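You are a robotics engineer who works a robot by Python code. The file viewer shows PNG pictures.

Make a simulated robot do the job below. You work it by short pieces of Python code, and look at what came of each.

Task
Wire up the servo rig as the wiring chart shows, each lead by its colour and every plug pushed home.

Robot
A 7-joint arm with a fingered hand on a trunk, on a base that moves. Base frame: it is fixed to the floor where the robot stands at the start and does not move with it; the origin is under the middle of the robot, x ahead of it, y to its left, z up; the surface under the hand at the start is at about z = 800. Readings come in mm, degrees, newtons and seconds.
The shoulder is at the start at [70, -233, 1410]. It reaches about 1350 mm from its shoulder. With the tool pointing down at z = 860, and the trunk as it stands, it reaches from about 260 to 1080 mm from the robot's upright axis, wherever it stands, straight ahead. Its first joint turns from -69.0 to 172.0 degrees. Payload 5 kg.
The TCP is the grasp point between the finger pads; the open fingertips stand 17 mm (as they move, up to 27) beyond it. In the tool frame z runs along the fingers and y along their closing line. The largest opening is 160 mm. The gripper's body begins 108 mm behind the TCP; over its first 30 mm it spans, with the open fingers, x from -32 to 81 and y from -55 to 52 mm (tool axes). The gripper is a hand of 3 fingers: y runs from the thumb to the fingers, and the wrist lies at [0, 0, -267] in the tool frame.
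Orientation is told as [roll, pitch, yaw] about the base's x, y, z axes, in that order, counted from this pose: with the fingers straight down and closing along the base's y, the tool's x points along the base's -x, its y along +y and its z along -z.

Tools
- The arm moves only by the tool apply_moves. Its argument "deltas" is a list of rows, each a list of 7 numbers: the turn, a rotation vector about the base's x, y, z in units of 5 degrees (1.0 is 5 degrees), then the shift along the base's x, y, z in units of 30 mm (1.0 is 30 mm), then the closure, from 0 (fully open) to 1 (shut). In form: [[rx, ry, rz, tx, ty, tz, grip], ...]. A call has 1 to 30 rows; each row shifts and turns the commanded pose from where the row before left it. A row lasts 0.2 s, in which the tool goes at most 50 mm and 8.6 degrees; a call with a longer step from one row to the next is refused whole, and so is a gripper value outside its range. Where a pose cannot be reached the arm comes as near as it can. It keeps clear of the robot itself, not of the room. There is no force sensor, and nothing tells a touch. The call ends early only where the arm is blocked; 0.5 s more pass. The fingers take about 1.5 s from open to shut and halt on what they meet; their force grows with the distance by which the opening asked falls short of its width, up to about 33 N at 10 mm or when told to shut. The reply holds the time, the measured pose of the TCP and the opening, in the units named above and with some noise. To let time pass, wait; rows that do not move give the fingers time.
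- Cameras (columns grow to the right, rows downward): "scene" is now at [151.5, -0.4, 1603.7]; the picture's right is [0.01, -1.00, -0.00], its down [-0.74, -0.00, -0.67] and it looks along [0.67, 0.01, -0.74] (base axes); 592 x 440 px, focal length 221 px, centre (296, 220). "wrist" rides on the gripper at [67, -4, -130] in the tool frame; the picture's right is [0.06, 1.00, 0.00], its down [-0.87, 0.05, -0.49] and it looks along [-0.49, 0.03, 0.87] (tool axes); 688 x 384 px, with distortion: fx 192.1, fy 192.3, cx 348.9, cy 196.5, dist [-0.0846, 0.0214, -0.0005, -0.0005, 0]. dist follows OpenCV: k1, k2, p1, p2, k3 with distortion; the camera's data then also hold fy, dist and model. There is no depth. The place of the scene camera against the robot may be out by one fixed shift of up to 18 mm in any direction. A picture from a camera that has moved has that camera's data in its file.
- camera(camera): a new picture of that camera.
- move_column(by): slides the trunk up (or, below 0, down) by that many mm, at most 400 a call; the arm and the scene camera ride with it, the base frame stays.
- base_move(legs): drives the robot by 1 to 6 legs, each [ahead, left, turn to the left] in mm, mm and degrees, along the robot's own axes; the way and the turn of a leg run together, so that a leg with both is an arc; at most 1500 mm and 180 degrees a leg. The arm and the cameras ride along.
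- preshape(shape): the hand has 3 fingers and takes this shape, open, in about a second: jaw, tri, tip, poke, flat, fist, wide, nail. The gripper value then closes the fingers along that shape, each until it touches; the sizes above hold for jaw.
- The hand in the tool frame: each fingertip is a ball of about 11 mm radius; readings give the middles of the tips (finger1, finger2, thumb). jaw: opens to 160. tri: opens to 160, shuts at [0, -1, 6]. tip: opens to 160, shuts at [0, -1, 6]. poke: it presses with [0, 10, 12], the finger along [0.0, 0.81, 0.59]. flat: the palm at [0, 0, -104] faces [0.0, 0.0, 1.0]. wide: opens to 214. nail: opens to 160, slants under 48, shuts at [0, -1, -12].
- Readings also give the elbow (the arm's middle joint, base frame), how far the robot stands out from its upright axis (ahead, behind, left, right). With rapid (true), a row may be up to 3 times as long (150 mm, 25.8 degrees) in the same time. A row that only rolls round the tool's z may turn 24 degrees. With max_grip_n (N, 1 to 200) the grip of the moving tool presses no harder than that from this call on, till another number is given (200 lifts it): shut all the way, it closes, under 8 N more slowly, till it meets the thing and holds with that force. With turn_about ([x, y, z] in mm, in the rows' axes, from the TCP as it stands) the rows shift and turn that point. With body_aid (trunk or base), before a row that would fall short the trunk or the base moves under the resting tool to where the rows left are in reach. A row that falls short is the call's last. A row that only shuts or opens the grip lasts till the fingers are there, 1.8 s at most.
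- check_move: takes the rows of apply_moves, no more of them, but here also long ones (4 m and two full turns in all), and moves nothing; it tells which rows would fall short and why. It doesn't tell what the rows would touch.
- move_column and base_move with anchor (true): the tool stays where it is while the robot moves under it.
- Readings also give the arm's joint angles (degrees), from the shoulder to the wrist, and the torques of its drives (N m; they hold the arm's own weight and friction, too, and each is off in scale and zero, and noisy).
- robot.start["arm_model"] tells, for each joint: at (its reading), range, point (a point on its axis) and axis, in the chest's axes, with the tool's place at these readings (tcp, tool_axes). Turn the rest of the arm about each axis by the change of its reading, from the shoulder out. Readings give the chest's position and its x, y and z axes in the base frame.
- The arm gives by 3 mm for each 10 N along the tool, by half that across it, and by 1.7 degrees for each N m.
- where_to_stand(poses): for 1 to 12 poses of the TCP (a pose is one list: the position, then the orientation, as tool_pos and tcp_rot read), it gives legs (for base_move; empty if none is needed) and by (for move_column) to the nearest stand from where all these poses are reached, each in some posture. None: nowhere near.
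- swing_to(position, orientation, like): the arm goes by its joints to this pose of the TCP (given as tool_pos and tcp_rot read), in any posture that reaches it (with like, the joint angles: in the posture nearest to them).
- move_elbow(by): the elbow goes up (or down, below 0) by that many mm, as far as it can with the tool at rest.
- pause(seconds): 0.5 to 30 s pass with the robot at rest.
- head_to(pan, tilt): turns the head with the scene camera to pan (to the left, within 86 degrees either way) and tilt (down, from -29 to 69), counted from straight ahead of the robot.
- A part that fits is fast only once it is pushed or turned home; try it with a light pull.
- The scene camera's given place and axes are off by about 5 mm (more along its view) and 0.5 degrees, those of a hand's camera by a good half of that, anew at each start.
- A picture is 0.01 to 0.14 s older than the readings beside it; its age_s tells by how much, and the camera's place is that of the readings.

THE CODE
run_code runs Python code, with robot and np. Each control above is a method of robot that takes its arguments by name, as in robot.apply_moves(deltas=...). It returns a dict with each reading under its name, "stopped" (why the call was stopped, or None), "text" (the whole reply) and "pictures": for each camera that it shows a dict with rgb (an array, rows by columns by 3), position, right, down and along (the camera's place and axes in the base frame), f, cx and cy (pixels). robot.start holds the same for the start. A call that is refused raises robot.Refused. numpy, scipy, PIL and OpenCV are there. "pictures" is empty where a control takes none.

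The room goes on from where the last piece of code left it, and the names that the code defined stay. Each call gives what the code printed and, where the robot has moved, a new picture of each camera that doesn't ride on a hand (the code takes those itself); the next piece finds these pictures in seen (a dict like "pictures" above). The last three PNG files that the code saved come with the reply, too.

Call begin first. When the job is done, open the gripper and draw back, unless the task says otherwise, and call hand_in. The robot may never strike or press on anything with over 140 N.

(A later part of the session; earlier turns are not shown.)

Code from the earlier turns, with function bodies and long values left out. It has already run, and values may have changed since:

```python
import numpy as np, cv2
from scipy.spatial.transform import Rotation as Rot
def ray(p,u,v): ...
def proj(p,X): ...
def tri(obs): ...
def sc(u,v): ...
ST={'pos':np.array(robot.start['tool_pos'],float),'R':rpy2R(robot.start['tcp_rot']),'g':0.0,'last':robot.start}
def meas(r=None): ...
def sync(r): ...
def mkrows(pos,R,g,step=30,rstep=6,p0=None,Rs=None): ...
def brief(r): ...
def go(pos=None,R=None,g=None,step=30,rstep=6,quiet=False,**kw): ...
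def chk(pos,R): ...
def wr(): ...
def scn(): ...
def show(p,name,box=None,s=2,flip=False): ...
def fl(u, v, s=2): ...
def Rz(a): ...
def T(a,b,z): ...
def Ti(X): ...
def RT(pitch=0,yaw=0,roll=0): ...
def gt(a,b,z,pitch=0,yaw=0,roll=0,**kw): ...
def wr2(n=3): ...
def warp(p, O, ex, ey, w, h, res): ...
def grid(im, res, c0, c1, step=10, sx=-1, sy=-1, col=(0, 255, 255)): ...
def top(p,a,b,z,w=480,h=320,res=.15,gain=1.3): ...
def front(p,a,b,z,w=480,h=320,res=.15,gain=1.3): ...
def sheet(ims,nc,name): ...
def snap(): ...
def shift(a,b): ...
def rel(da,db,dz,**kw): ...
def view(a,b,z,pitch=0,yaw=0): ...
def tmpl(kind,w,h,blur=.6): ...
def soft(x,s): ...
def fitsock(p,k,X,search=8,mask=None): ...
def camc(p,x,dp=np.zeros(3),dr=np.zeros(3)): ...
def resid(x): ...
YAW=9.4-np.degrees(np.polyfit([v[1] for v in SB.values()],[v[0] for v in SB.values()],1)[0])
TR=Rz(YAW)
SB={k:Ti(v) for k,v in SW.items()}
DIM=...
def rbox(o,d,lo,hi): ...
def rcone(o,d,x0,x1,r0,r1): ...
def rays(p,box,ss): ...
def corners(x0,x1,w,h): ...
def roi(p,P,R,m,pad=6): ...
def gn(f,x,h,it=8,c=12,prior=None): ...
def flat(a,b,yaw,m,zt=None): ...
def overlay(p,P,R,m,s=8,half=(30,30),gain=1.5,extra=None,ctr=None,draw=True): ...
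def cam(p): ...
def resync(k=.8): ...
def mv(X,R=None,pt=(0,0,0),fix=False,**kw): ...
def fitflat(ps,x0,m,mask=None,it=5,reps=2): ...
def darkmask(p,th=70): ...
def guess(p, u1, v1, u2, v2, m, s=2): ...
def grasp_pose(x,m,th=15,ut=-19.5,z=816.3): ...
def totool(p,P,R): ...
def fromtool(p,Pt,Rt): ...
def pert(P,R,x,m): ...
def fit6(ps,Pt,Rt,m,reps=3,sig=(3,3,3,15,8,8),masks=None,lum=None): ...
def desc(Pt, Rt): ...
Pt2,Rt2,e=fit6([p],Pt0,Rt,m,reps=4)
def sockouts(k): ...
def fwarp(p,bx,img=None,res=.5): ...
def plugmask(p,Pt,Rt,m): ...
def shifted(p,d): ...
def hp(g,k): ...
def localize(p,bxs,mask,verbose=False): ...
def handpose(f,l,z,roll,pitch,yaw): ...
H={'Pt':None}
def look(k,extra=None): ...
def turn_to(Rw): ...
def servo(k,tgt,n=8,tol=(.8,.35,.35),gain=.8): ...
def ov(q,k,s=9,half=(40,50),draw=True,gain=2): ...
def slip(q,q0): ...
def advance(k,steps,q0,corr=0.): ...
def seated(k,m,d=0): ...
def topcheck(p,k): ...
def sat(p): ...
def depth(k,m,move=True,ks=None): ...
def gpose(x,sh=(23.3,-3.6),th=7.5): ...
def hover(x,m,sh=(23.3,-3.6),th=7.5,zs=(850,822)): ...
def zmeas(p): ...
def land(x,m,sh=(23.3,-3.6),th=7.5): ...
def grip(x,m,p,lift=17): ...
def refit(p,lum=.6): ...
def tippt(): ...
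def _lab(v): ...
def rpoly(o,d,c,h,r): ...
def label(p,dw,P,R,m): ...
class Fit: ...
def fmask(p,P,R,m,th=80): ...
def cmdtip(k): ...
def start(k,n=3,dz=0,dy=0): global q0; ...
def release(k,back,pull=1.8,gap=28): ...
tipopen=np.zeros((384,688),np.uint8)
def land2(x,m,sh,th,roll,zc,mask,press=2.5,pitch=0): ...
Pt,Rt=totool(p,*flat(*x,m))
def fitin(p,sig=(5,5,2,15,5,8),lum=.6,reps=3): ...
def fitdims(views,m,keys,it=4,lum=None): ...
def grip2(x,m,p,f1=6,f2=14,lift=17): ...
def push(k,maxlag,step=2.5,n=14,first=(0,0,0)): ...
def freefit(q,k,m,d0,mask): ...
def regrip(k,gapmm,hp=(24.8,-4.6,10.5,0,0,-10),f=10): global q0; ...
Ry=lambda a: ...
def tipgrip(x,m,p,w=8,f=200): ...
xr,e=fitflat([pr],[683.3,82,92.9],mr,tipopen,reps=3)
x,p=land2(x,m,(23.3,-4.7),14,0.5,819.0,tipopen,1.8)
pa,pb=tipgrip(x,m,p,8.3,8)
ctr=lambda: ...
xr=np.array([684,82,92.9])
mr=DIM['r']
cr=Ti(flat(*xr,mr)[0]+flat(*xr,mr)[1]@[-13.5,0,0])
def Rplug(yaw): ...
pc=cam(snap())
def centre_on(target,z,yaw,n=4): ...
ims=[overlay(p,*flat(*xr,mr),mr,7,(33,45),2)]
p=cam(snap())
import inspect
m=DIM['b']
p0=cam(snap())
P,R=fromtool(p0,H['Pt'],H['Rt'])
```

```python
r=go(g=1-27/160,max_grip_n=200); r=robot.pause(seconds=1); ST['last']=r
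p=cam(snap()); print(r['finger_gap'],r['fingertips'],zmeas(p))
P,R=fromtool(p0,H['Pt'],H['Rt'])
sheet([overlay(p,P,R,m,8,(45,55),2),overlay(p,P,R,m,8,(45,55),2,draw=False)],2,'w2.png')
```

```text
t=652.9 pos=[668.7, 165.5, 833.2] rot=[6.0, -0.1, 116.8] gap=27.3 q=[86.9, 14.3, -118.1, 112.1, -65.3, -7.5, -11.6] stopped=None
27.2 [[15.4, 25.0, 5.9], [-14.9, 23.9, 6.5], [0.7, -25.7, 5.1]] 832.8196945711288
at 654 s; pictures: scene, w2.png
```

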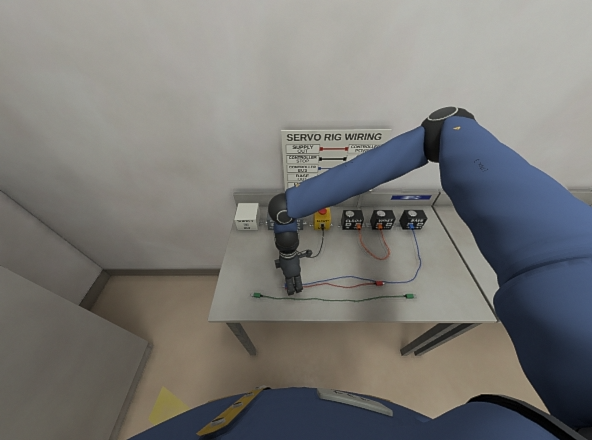

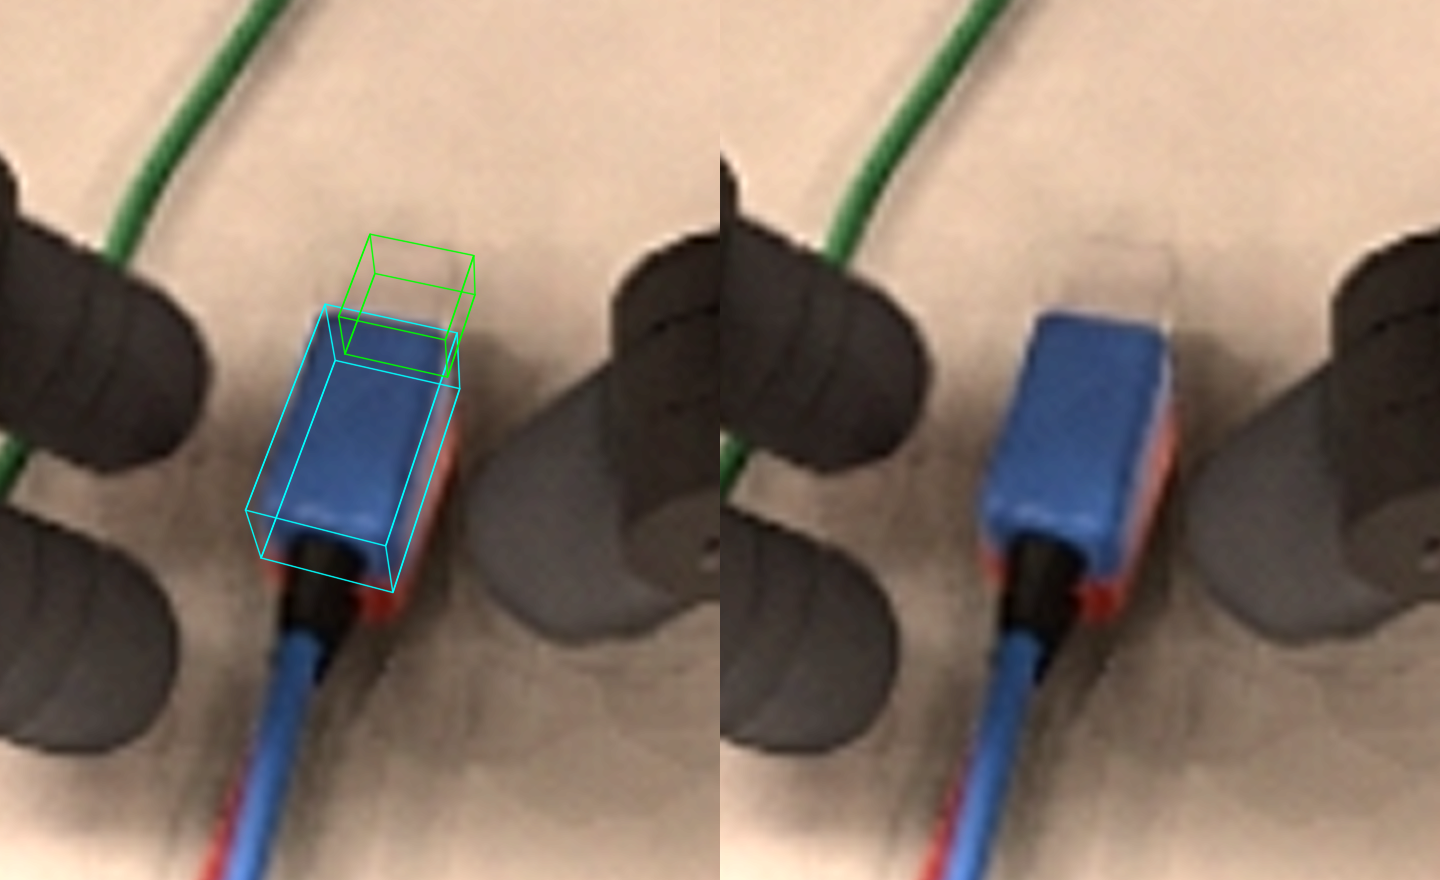

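```python
show(p,'w1.png',flip=True)
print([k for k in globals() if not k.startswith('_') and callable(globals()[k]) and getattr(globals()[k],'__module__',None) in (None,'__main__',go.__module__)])
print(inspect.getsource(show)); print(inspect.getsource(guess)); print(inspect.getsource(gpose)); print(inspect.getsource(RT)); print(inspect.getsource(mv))
```

```text
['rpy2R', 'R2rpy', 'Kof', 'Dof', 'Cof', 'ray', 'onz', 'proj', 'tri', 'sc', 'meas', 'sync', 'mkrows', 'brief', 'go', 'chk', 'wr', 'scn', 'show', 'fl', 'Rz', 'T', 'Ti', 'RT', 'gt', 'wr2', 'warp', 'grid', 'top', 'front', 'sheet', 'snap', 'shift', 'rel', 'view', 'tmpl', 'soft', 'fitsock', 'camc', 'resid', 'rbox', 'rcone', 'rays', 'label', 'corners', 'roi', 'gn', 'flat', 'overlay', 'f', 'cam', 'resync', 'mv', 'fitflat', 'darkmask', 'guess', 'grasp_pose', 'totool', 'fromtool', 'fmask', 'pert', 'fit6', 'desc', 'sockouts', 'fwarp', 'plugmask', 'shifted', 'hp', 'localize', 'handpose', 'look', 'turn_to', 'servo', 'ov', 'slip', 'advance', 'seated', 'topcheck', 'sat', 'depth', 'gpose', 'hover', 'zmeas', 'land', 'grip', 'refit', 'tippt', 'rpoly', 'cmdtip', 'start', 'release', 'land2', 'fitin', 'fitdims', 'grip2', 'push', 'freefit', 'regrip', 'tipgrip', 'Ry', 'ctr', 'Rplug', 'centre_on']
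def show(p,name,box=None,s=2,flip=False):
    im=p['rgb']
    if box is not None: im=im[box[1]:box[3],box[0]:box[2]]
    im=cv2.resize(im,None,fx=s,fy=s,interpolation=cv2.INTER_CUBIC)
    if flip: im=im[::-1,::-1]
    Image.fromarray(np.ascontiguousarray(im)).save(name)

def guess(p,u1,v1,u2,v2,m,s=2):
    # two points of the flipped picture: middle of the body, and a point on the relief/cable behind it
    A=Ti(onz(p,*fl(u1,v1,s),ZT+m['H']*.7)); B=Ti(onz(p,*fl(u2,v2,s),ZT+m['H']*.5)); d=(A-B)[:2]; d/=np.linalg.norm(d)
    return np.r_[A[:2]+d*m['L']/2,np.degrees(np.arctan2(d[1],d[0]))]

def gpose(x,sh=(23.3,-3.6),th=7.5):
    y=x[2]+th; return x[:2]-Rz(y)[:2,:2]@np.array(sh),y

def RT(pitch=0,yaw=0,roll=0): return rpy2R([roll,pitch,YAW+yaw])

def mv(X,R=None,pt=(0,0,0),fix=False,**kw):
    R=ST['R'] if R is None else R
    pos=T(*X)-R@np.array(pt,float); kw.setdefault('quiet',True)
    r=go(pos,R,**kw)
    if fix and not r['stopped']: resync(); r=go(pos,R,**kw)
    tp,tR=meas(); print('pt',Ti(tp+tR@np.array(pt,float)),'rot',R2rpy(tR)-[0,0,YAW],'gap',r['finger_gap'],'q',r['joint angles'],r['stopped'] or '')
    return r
at 654 s; pictures: w1.png
```

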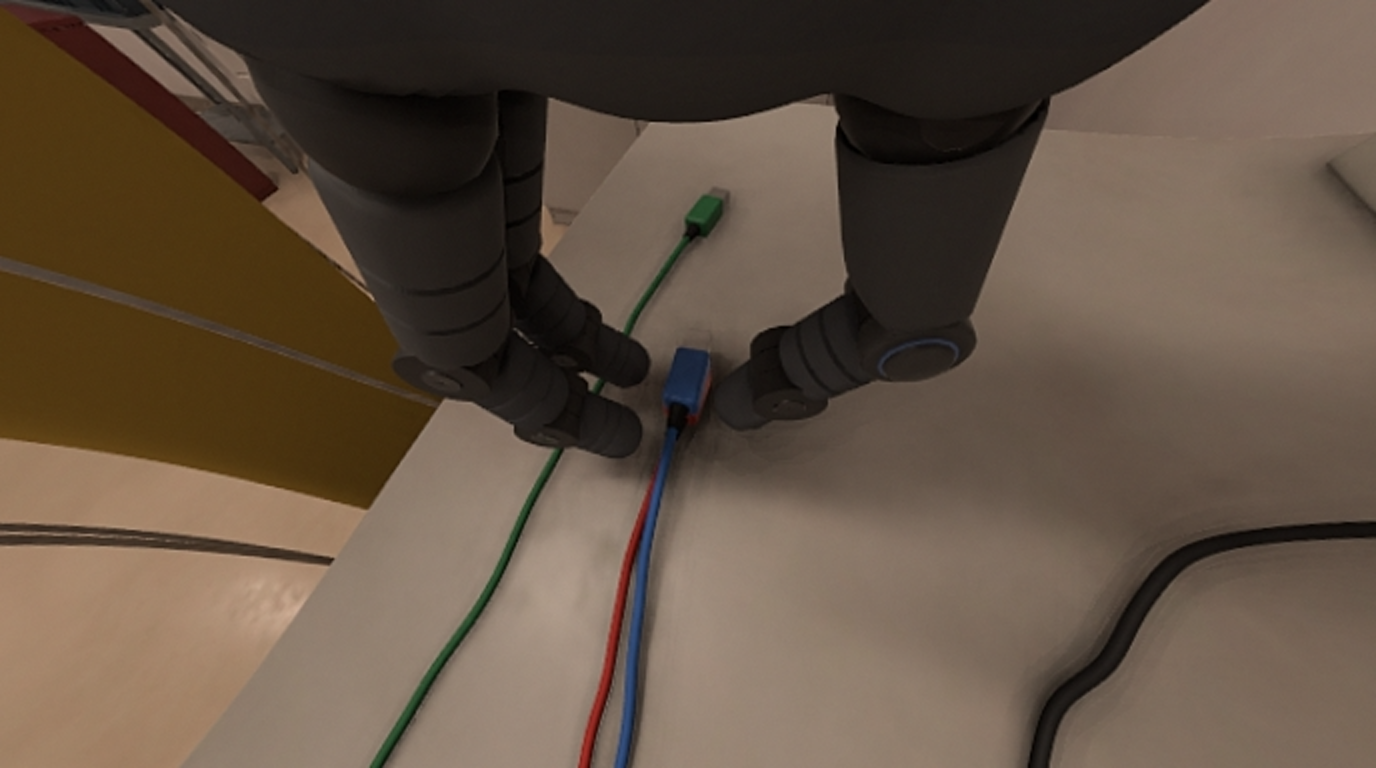

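```python
def onplane_tool(p,u,v,xt):
    d=ray(p,*fl(u,v,2)); o=np.array(p['position'],float)
    ot=p['tR'].T@(o-p['tp']); dt=p['tR'].T@np.array(d).ravel()
    return ot+dt*(xt-ot[0])/dt[0]
print(p.keys())
for nm,(u,v),xt in [('f tip',(615,430),15),('f distal',(545,436),27),('f mid',(441,378),29),('th distal',(790,406),13),('th mid',(918,357),16),('th tip',(742,402),0)]:
    print(nm,onplane_tool(p,u,v,xt))
def flatz(a,b,yaw,z): return T(a,b,z),Rz(YAW+yaw)
Pt,Rt=totool(p,*flatz(684.5,81,92,819.6))
Pt2,Rt2,e=fit6([p],Pt,Rt,m,sig=(4,4,.5,4,3,6),masks=[tipopen],lum=.6)
P,R=fromtool(p,Pt2,Rt2); print(Ti(P),Rot.from_matrix(TR.T@R).as_euler('xyz',degrees=True),desc(Pt2,Rt2),e)
sheet([overlay(p,P,R,m,8,(45,55),2),overlay(p,P,R,m,8,(45,55),2,draw=False)],2,'w2.png')
```

```text
dict_keys(['position', 'right', 'down', 'along', 'f', 'cx', 'cy', 'fy', 'dist', 'model', 'age_s', 'rgb', 'r', 'tp', 'tR', 'cp', 'cR', 'q', 'tips'])
Traceback (most recent call last):
  File "code103", line 8, in <module>
    print(nm,onplane_tool(p,u,v,xt))
             ~~~~~~~~~~~~^^^^^^^^^^
  File "code103", line 4, in onplane_tool
    ot=p['tR'].T@(o-p['tp']); dt=p['tR'].T@np.array(d).ravel()
                                 ~~~~~~~~~^~~~~~~~~~~~~~~~~~~~
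ValueError: matmul: Input operand 1 has a mismatch in its core dimension 0, with gufunc signature (n?,k),(k,m?)->(n?,m?) (size 6 is different from 3)
at 654 s; pictures: none, as the robot has not moved
```

```python
def onplane_tool(p,u,v,xt):
    o,d=ray(p,*fl(u,v,2))
    ot=p['tR'].T@(o-p['tp']); dt=p['tR'].T@np.array(d).ravel()
    return ot+dt*(xt-ot[0])/dt[0]
for nm,(u,v),xt in [('f tip',(615,430),15),('f distal',(545,436),27),('f mid',(441,378),29),('th distal',(790,406),13),('th mid',(918,357),16),('th tip',(742,402),0)]:
    print(nm,onplane_tool(p,u,v,xt))
def flatz(a,b,yaw,z): return T(a,b,z),Rz(YAW+yaw)
Pt,Rt=totool(p,*flatz(684.5,81,92,819.6))
Pt2,Rt2,e=fit6([p],Pt,Rt,m,sig=(4,4,.5,4,3,6),masks=[tipopen],lum=.6)
P,R=fromtool(p,Pt2,Rt2); print(Ti(P),Rot.from_matrix(TR.T@R).as_euler('xyz',degrees=True),desc(Pt2,Rt2),e)
sheet([overlay(p,P,R,m,8,(45,55),2),overlay(p,P,R,m,8,(45,55),2,draw=False)],2,'w2.png')
```

```text
f tip [15.   22.89  6.94]
f distal [ 27.    40.34 -15.46]
f mid [ 29.    52.07 -55.31]
th distal [ 13.  -36.6 -18.1]
th mid [ 16.   -57.76 -54.47]
th tip [  0.   -25.25   7.58]
[684.53  81.44 819.79] [-0.86 -1.15 95.83] [ 23.92  -5.89 -12.13  -6.88  -2.32 -11.69] 3.6248874052045648
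at 654 s; pictures: w2.png
```

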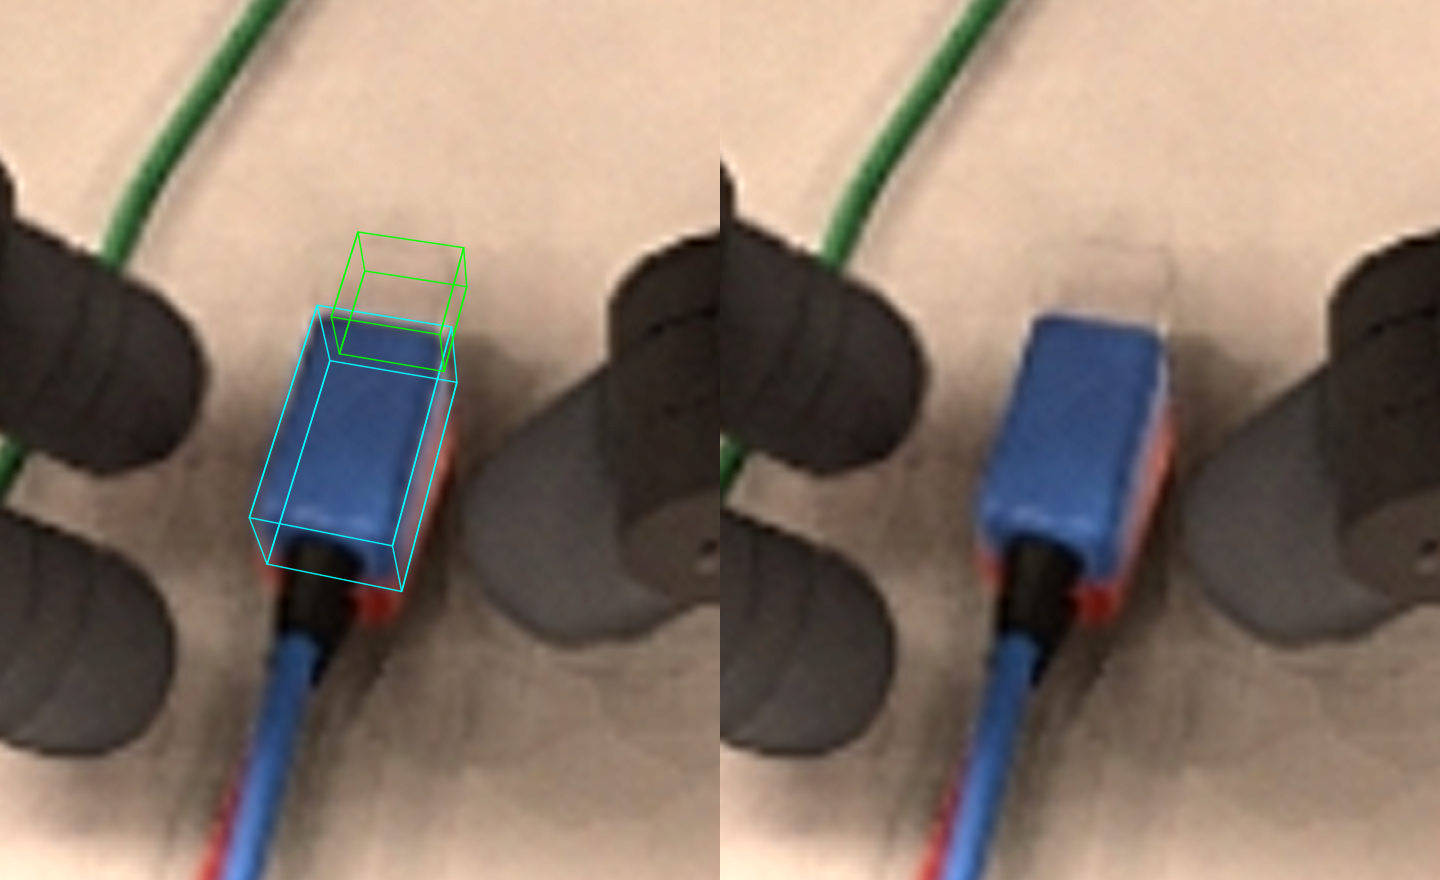

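```python
def fitz(p,x0,m,zt,mask,reps=2):
    x=np.array(x0,float)
    for rep in range(reps):
        F=Fit(p,*flat(*x,m,zt),m,mask,lum=.6)
        x,e=gn(lambda x:F.res(*flat(*x,m,zt),m),x,[.25,.25,.8],it=5)
    return x,e
def midland(x,m,zt,sh=(23.8,-4.9),th=14,roll=0.5,up=-6.0):
    G,y=gpose(x,sh,th); zc=zt+m['H']/2-up
    mv([G[0],G[1],zc+1],RT(0,y,roll),step=3,rstep=2)
    for i in range(5):
        p=cam(snap()); x,e=fitz(p,x,m,zt,tipopen,1); G,y=gpose(x,sh,th)
        d=np.r_[G-Ti(p['tp'])[:2],zc-zmeas(p)]; print(' err',d,x,desc(*totool(p,*flat(*x,m,zt))))
        if np.abs(d[:2]).max()<.8 and abs(d[2])<.5 or i==4: break
        rel(*(d*.7),quiet=True)
    return x,p
xb,p=midland([684.5,81.4,95.5],m,814.0)
P,R=flat(*xb,m,814.0)
sheet([overlay(p,P,R,m,8,(45,55),2),overlay(p,P,R,m,8,(45,55),2,draw=False)],2,'w2.png')
```

```text
pt [687.2   58.07 829.  ] rot [  0.9    0.2  109.34] gap 27.2 q [86.8, 14.4, -119.1, 114.6, -64.1, -14.3, -11.3] 
 err [ 0.19 -0.73 -2.53] [683.43  81.03  96.1 ] [ 23.13  -4.63  -7.64  -0.84  -0.33 -13.19]
 err [ 0.36 -0.33  0.2 ] [684.18  79.4   95.93] [ 23.44  -4.96  -5.    -0.8   -0.48 -13.4 ]
at 656 s; pictures: scene, w2.png
```

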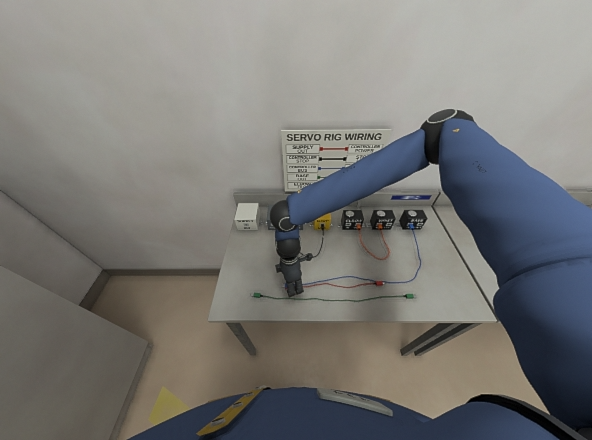

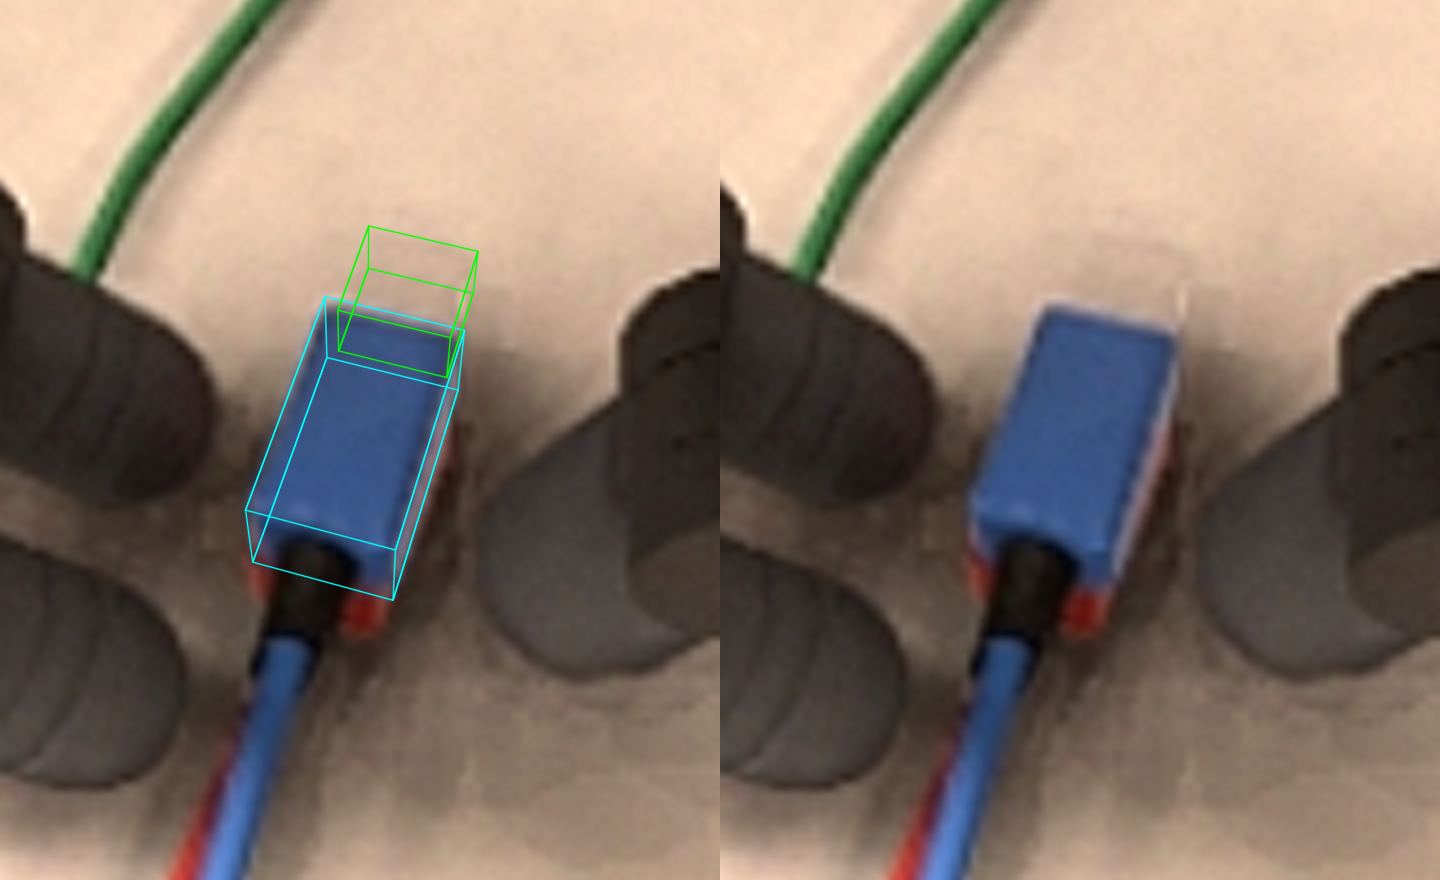

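```python
def midgrip(x,m,p,zt,w=5,f1=7,f2=14):
    Pt,Rt=totool(p,*flat(*x,m,zt))
    go(g=1-w/160,max_grip_n=f1,quiet=True); r=robot.pause(seconds=1.5); ST['last']=r
    pa=cam(snap()); za=zmeas(pa); print(' shut',za,r['finger_gap'],r['fingertips'])
    r=rel(0,0,10,quiet=True,step=3); print(r['finger_gap'],r['fingertips'])
    if f2: go(g=1-w/160,max_grip_n=f2,quiet=True)
    r=robot.pause(seconds=1.5); ST['last']=r; print(r['finger_gap'],r['fingertips'])
    pb=cam(snap()); d=desc(Pt,Rt); d[2]=zt+m['H']/2-za
    H['m']=m; H['Pt'],H['Rt']=handpose(*d); print(' guess',d)
    return pa,pb
pa,pb=midgrip(xb,m,p,814.0)
fitin(pb,sig=(4,4,1,8,4,8))
ih=lambda p,draw=True: overlay(p,*fromtool(p,H['Pt'],H['Rt']),H['m'],7,(45,45),2,draw=draw)
sheet([ih(pa,False),ih(pb),ih(pb,False)],3,'w2.png')
```

```text
shut 825.5004683523682 10.8 [[15.7, 15.2, 5.8], [-14.7, 14.6, 5.2], [0.7, -16.6, 3.2]]
10.8 [[15.7, 15.2, 5.8], [-14.7, 14.6, 5.2], [0.7, -16.6, 3.2]]
9.9 [[14.8, 13.7, 6.2], [-14.7, 14.6, 5.2], [0.4, -15.2, 4.3]]
 guess [ 23.44  -4.96  -5.8   -0.8   -0.48 -13.4 ]
 in hand [ 24.61  -3.65  -5.34  -3.88  -2.05 -10.74] 2.5520129076535643
at 662 s; pictures: scene, w2.png
```

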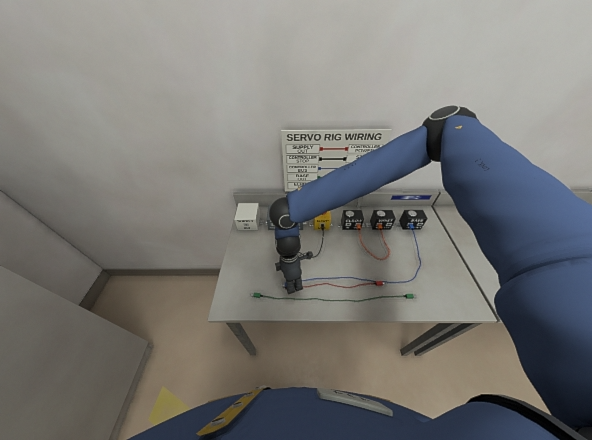

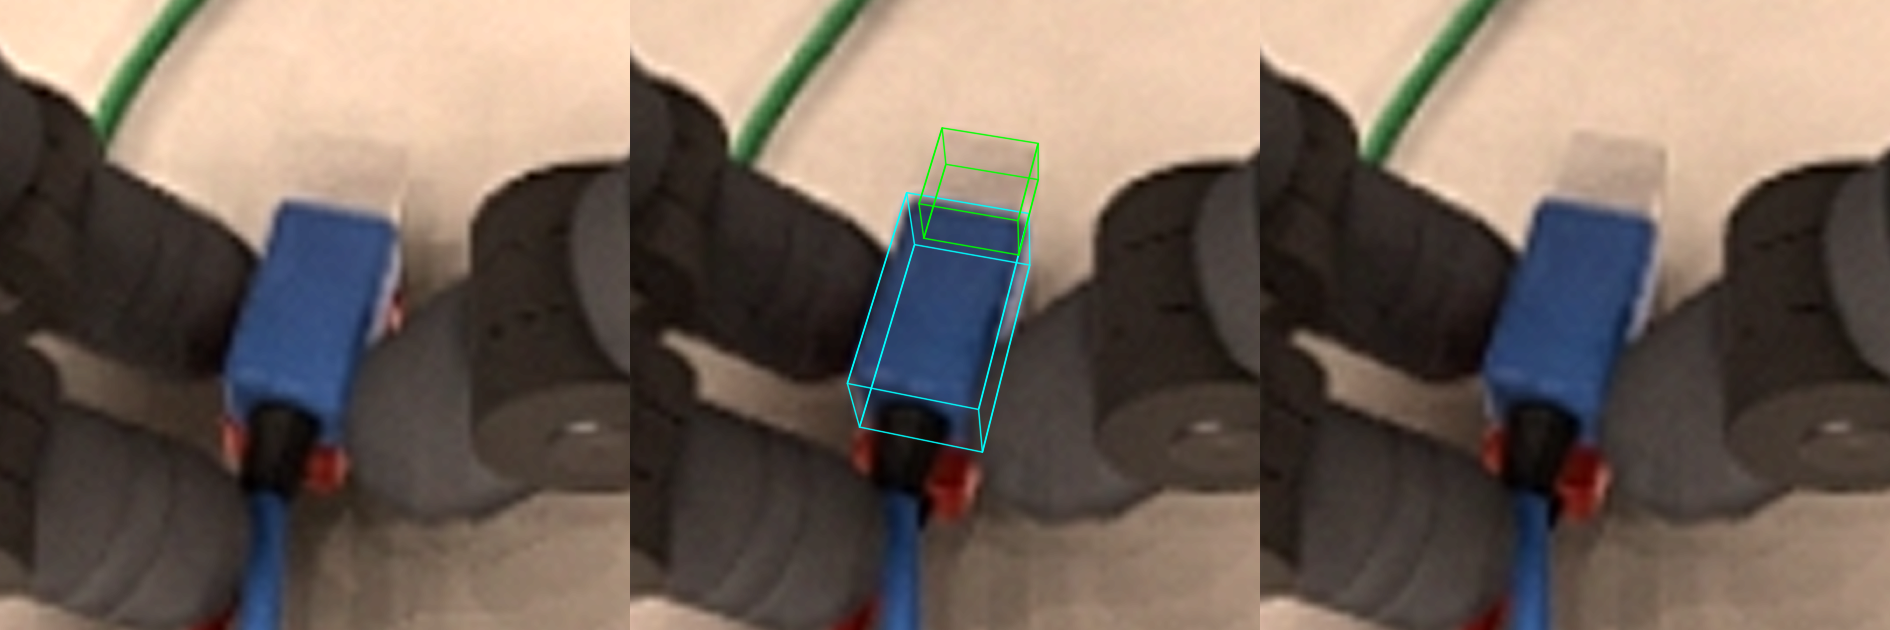

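```python
k='bus'
mv([690,65,885],None,ctr(),step=12)
mv([860,35,885],Rplug(0),ctr(),step=14,rstep=5)
p=cam(snap()); fitin(p,sig=(4,4,1,5,3,8)); i0=ih(p); print(ST['last']['fingertips'])
mv(SB[k]+[-30,0,20],TR@H['Rt'].T,tippt(),step=10,rstep=4)
mv(SB[k]+[-17,0,0],TR@H['Rt'].T,tippt(),step=8,rstep=4,fix=True)
q=look(k); print(q['tip'],q['ang']); 
show(q,'w1.png',flip=True)
sheet([ov(q,k),ov(q,k,draw=False)],2,'w2.png')
```

```text
pt [689.38  64.05 887.29] rot [  0.8    0.   109.34] gap 9.9 q [91.2, 16.1, -115.7, 118.8, -67.2, -10.4, -8.7] 
pt [858.95  35.43 886.03] rot [ 4.4   1.4  10.74] gap 9.9 q [85.3, 22.8, -104.7, 100.8, -71.1, -4.6, 66.8] 
 in hand [ 25.1   -3.62  -5.79  -2.89  -2.21 -11.15] 3.2867684488544535
[[14.8, 13.7, 6.2], [-14.7, 14.6, 5.2], [0.4, -15.2, 4.3]]
pt [947.14  34.91 860.96] rot [ 3.5   1.5  10.84] gap 9.9 q [84.2, 19.8, -105.3, 89.9, -70.5, -2.7, 59.4] 
pt [960.8   33.88 841.05] rot [ 3.3   1.7  11.14] gap 9.9 q [83.1, 18.9, -105.9, 86.5, -69.7, -2.5, 56.8] 
[-17.39  -0.3    0.5 ] [ 0.15  0.03 -0.18]
at 671 s; pictures: scene, w1.png, w2.png
```

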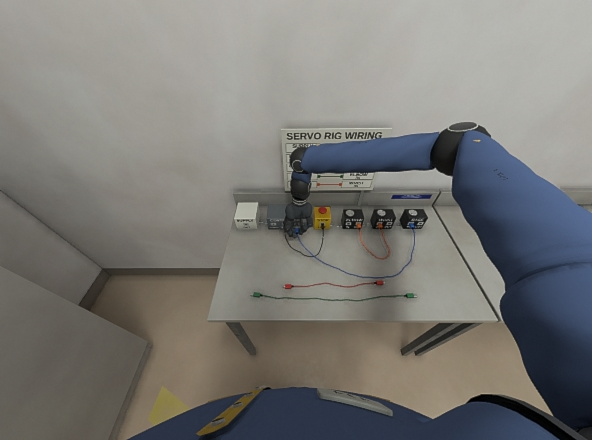

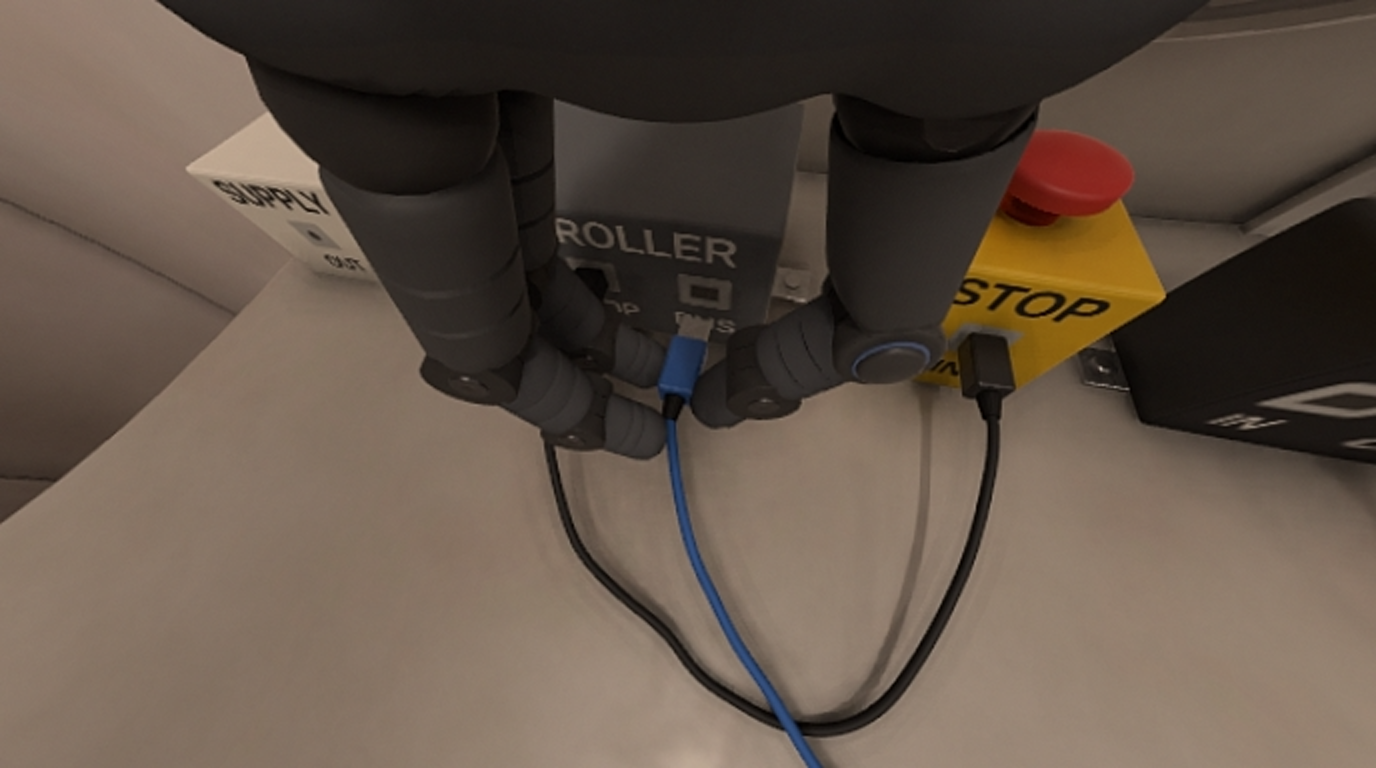

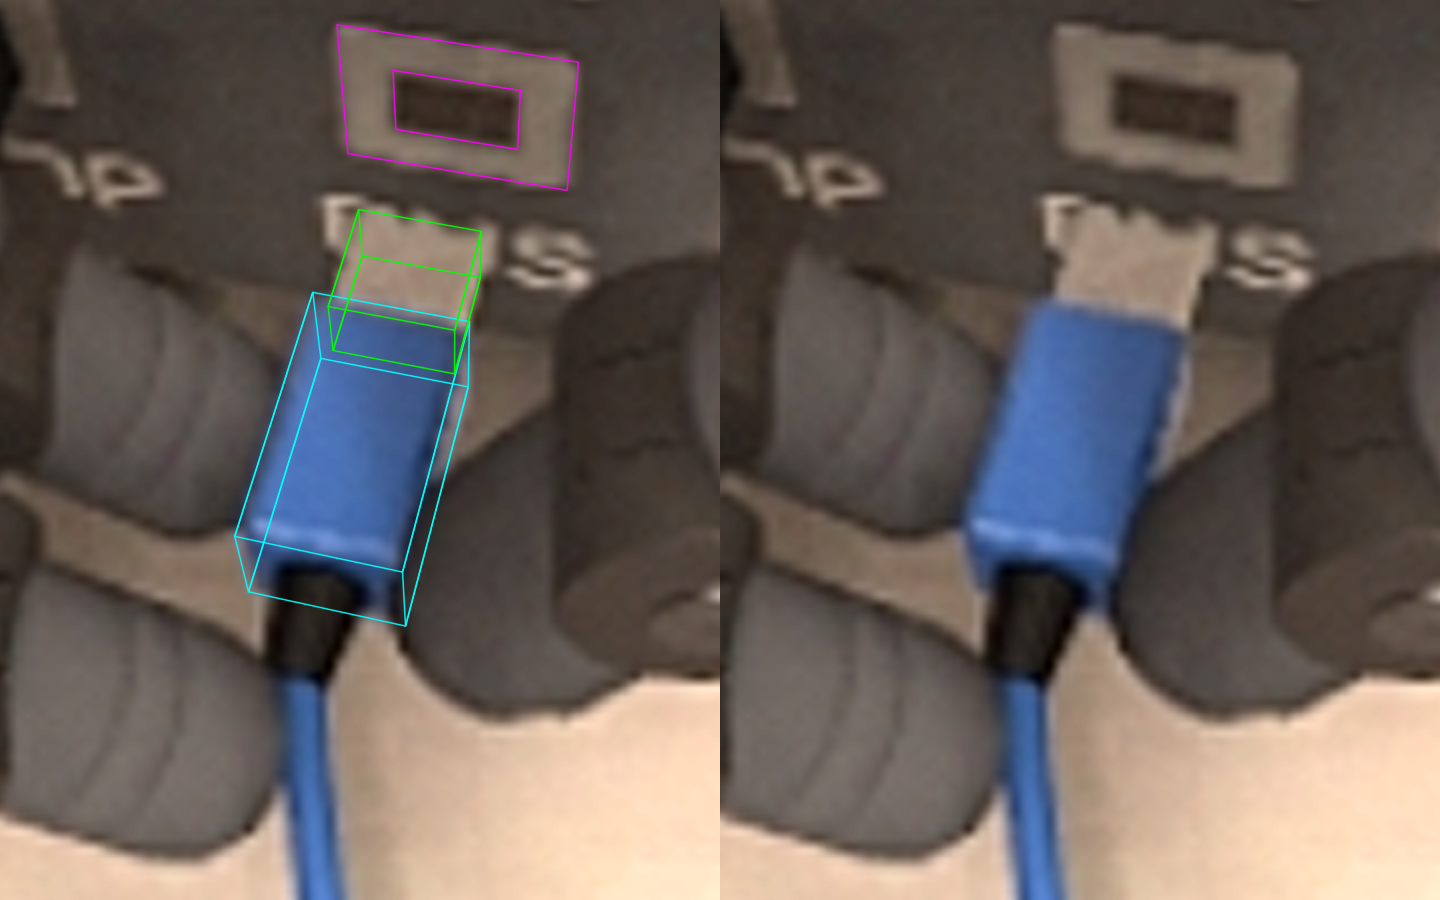

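```python
fitin(q,sig=(3,3,.5,3,2,5))
turn_to(TR@H['Rt'].T)
q=start(k,4)
```

```text
in hand [ 25.19  -3.72  -5.61  -1.66  -3.33 -11.29] 3.6411204008612716
servo 7 tip [-2.8  -0.38  0.01] ang [ 0.13  0.29 -0.35] gap 9.9
off [-0.56  1.69 -0.79]
cmd [-1.35  1.31 -0.78] tip [-1.69  0.35 -0.62] ang [ 0.11  0.32 -0.33] slip [-0.02 -0.03] gap 9.9 
cmd [ 0.65  1.31 -0.78] tip [0.29 0.48 0.09] ang [ 0.17  0.26 -0.4 ] slip [0.12 0.23] gap 9.9 
cmd [ 2.65  1.31 -0.78] tip [ 1.34  0.4  -0.15] ang [ 0.06  0.28 -0.37] slip [0.09 0.39] gap 9.5 
cmd [ 4.65  1.31 -0.78] tip [ 4.15  0.52 -1.15] ang [ 0.07  0.26 -0.29] slip [-0.05  0.3 ] gap 9.8
at 678 s; pictures: scene, w2.png
```

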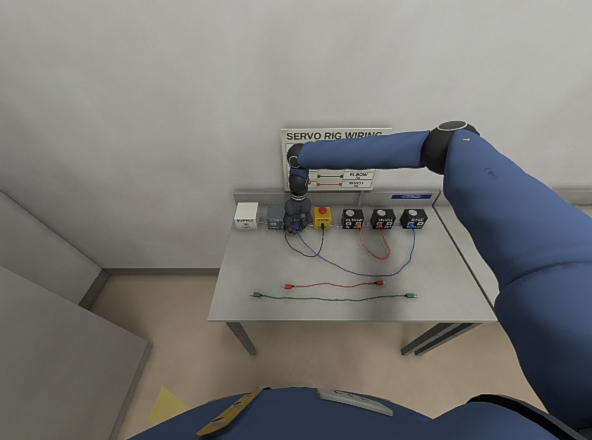

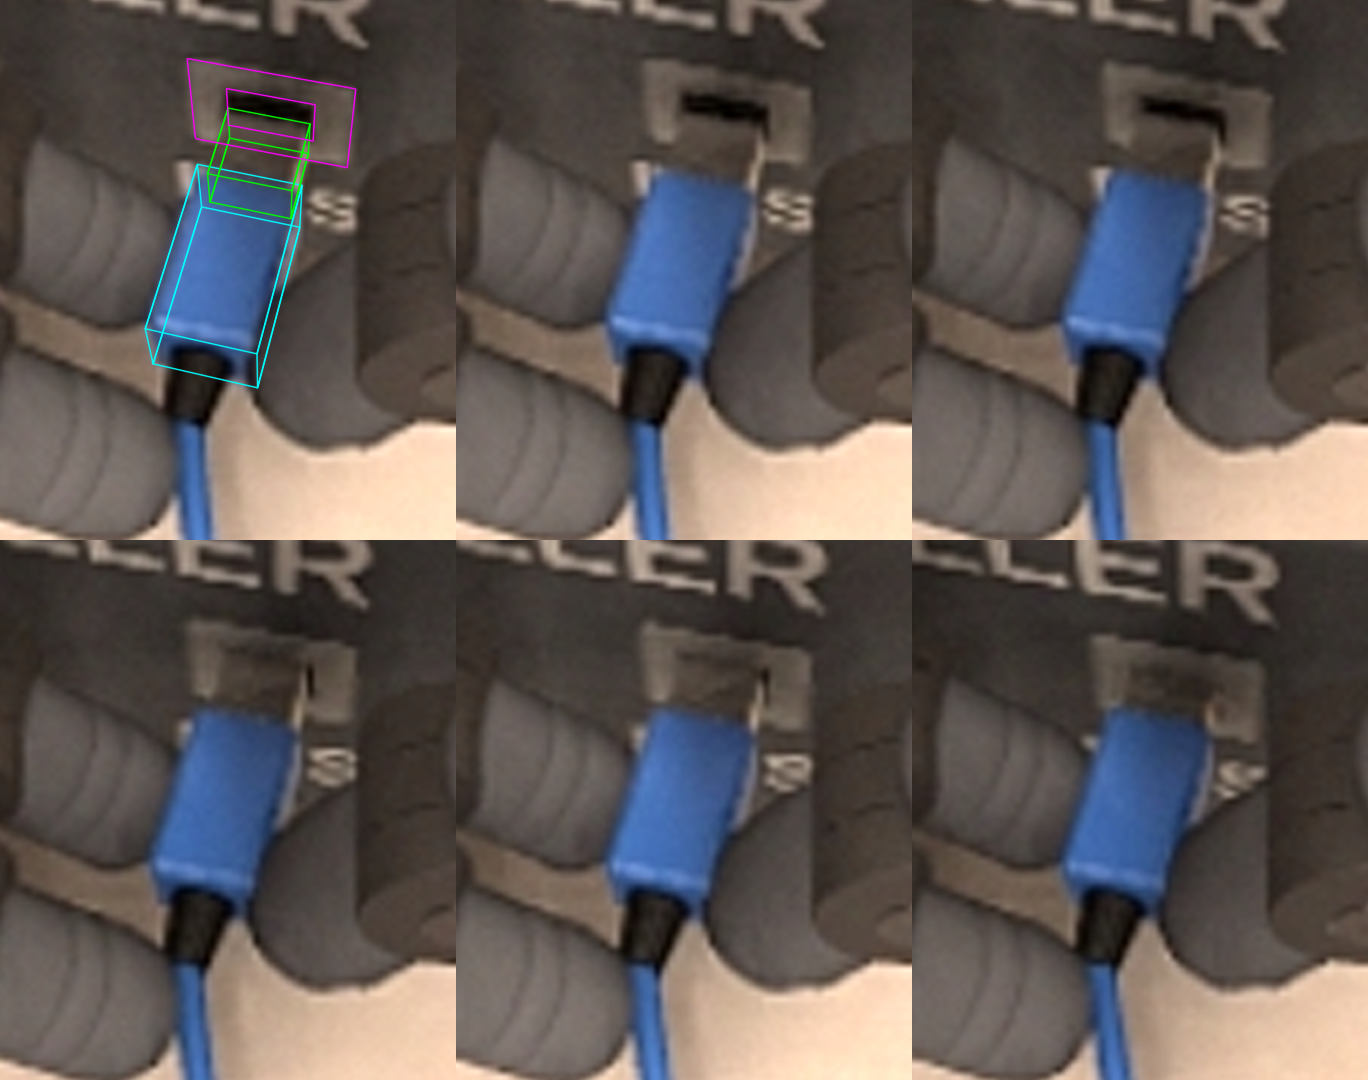

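```python
q,lag=push(k,5.8,step=2,n=8,first=(0,-.3,.3))
```

```text
cmd [ 6.65  1.01 -0.48] tip [ 5.33 -0.12 -0.35] ang [ 0.    0.44 -0.28] slip [-0.08  0.52] gap 9.9 
cmd [ 8.65  1.01 -0.48] tip [7.65 0.16 0.86] ang [ 0.16  0.42 -0.23] slip [-0.11  0.66] gap 9.9 
cmd [10.65  1.01 -0.48] tip [ 8.17  0.37 -1.36] ang [ 0.05  0.57 -0.27] slip [-0.13  0.84] gap 9.8 
cmd [12.65  1.01 -0.48] tip [10.86  0.76 -1.06] ang [ 0.03  0.52 -0.34] slip [-0.12  0.71] gap 9.9 
cmd [14.65  1.01 -0.48] tip [12.39  0.6  -1.46] ang [ 0.09  0.58 -0.37] slip [-0.12  0.84] gap 9.9 
cmd [16.65  1.01 -0.48] tip [12.73  0.73 -1.5 ] ang [ 0.04  0.69 -0.33] slip [-0.02  1.19] gap 9.9 
cmd [18.65  1.01 -0.48] tip [12.95  0.59 -1.12] ang [-0.08  0.8  -0.26] slip [-0.16  1.71] gap 9.9 
lag 6.2580523894639555 [93.01, 3.96, 18.95, -9.67, 3.86, -4.92, -0.58]
at 683 s; pictures: scene, w2.png
```

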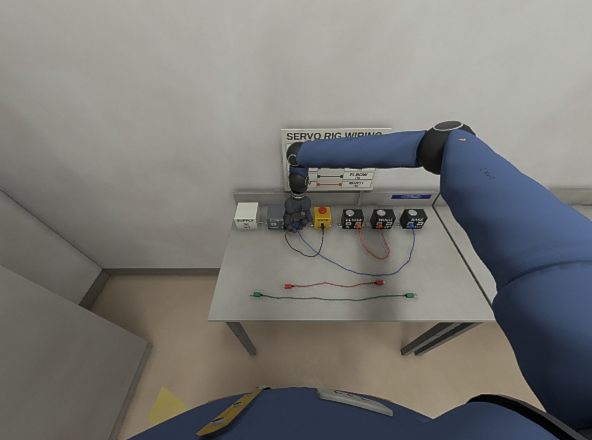

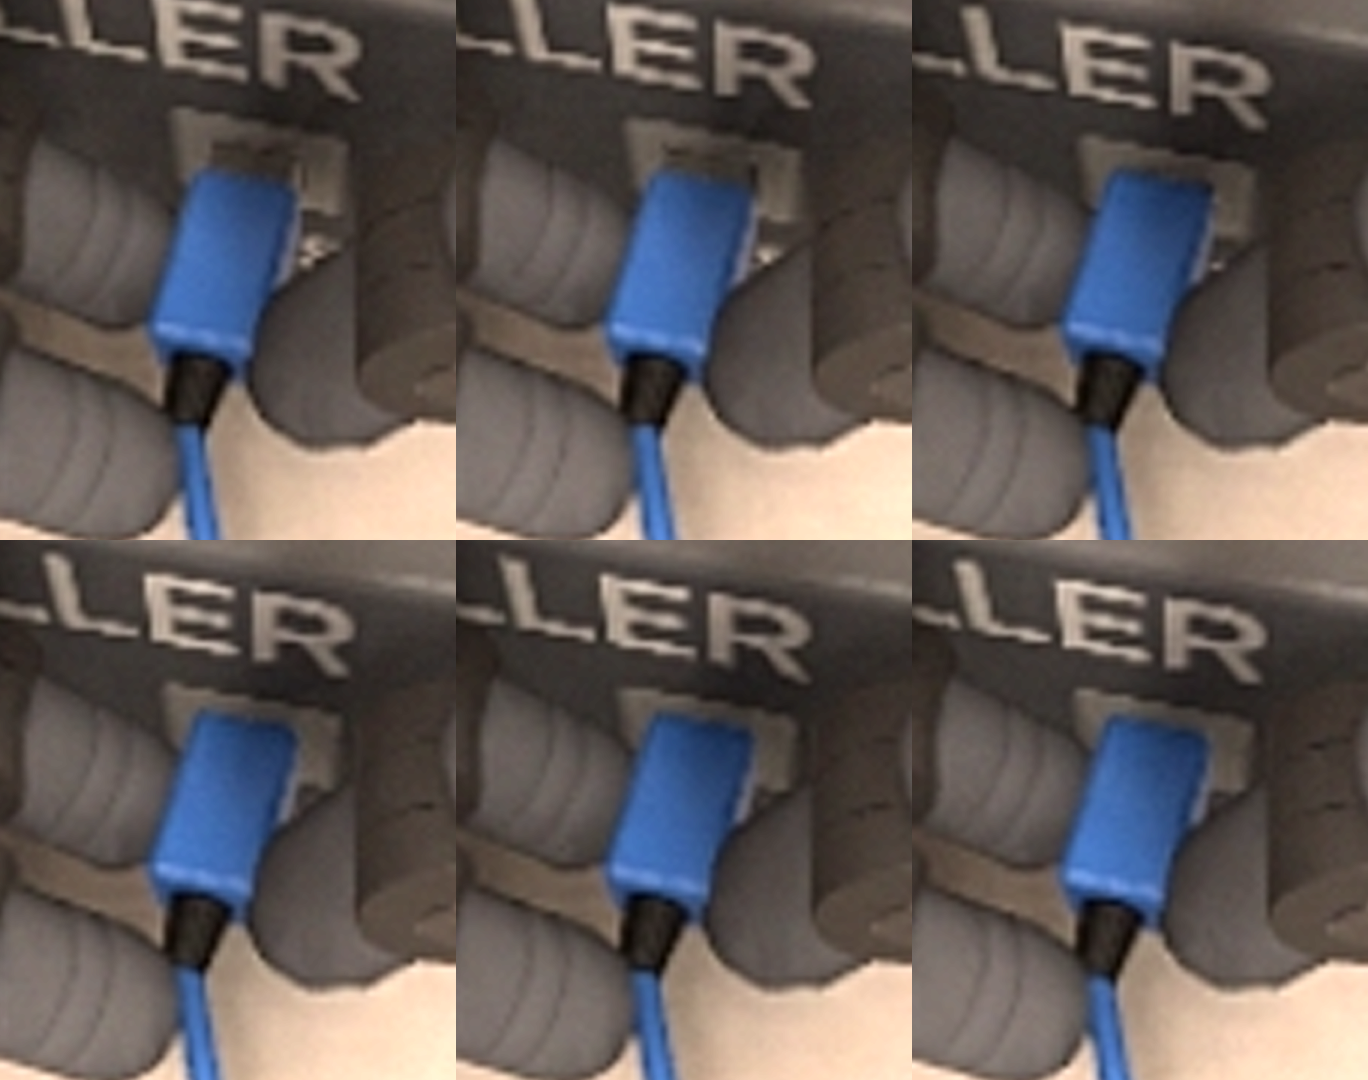

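```python
ims=release(k,lag,1.5,gap=25)
mv([975,SB[k][1]-3,925],RT(0,0))
q,i1,i2=depth(k,m,move=False)
sheet(ims,3,'w1.png'); sheet([i1,i2],2,'w2.png'); show(q,'w3.png',flip=True)
```

```text
cmd [12.39  1.01 -0.48] tip [12.49  0.64 -0.94] ang [ 0.05  0.53 -0.34] slip [0.01 1.15] gap 9.9 
cmd [10.89  1.01 -0.48] tip [12.31  0.62 -0.91] ang [ 0.07  0.44 -0.37] slip [0.06 0.94] gap 9.8 
cmd [12.39  1.01 -0.48] tip [12.33  0.6  -0.85] ang [ 0.09  0.42 -0.35] slip [-0.01  0.93] gap 9.8 
pt [976.37  30.3  924.3 ] rot [-0.1   0.2  -0.46] gap 24.6 q [91.4, 15.9, -109.5, 83.6, -71.3, 3.2, 68.8] 
bus shoulder [-0.59  0.49  0.03] 2.9281361176797818
at 689 s; pictures: scene, w1.png, w2.png, w3.png
```

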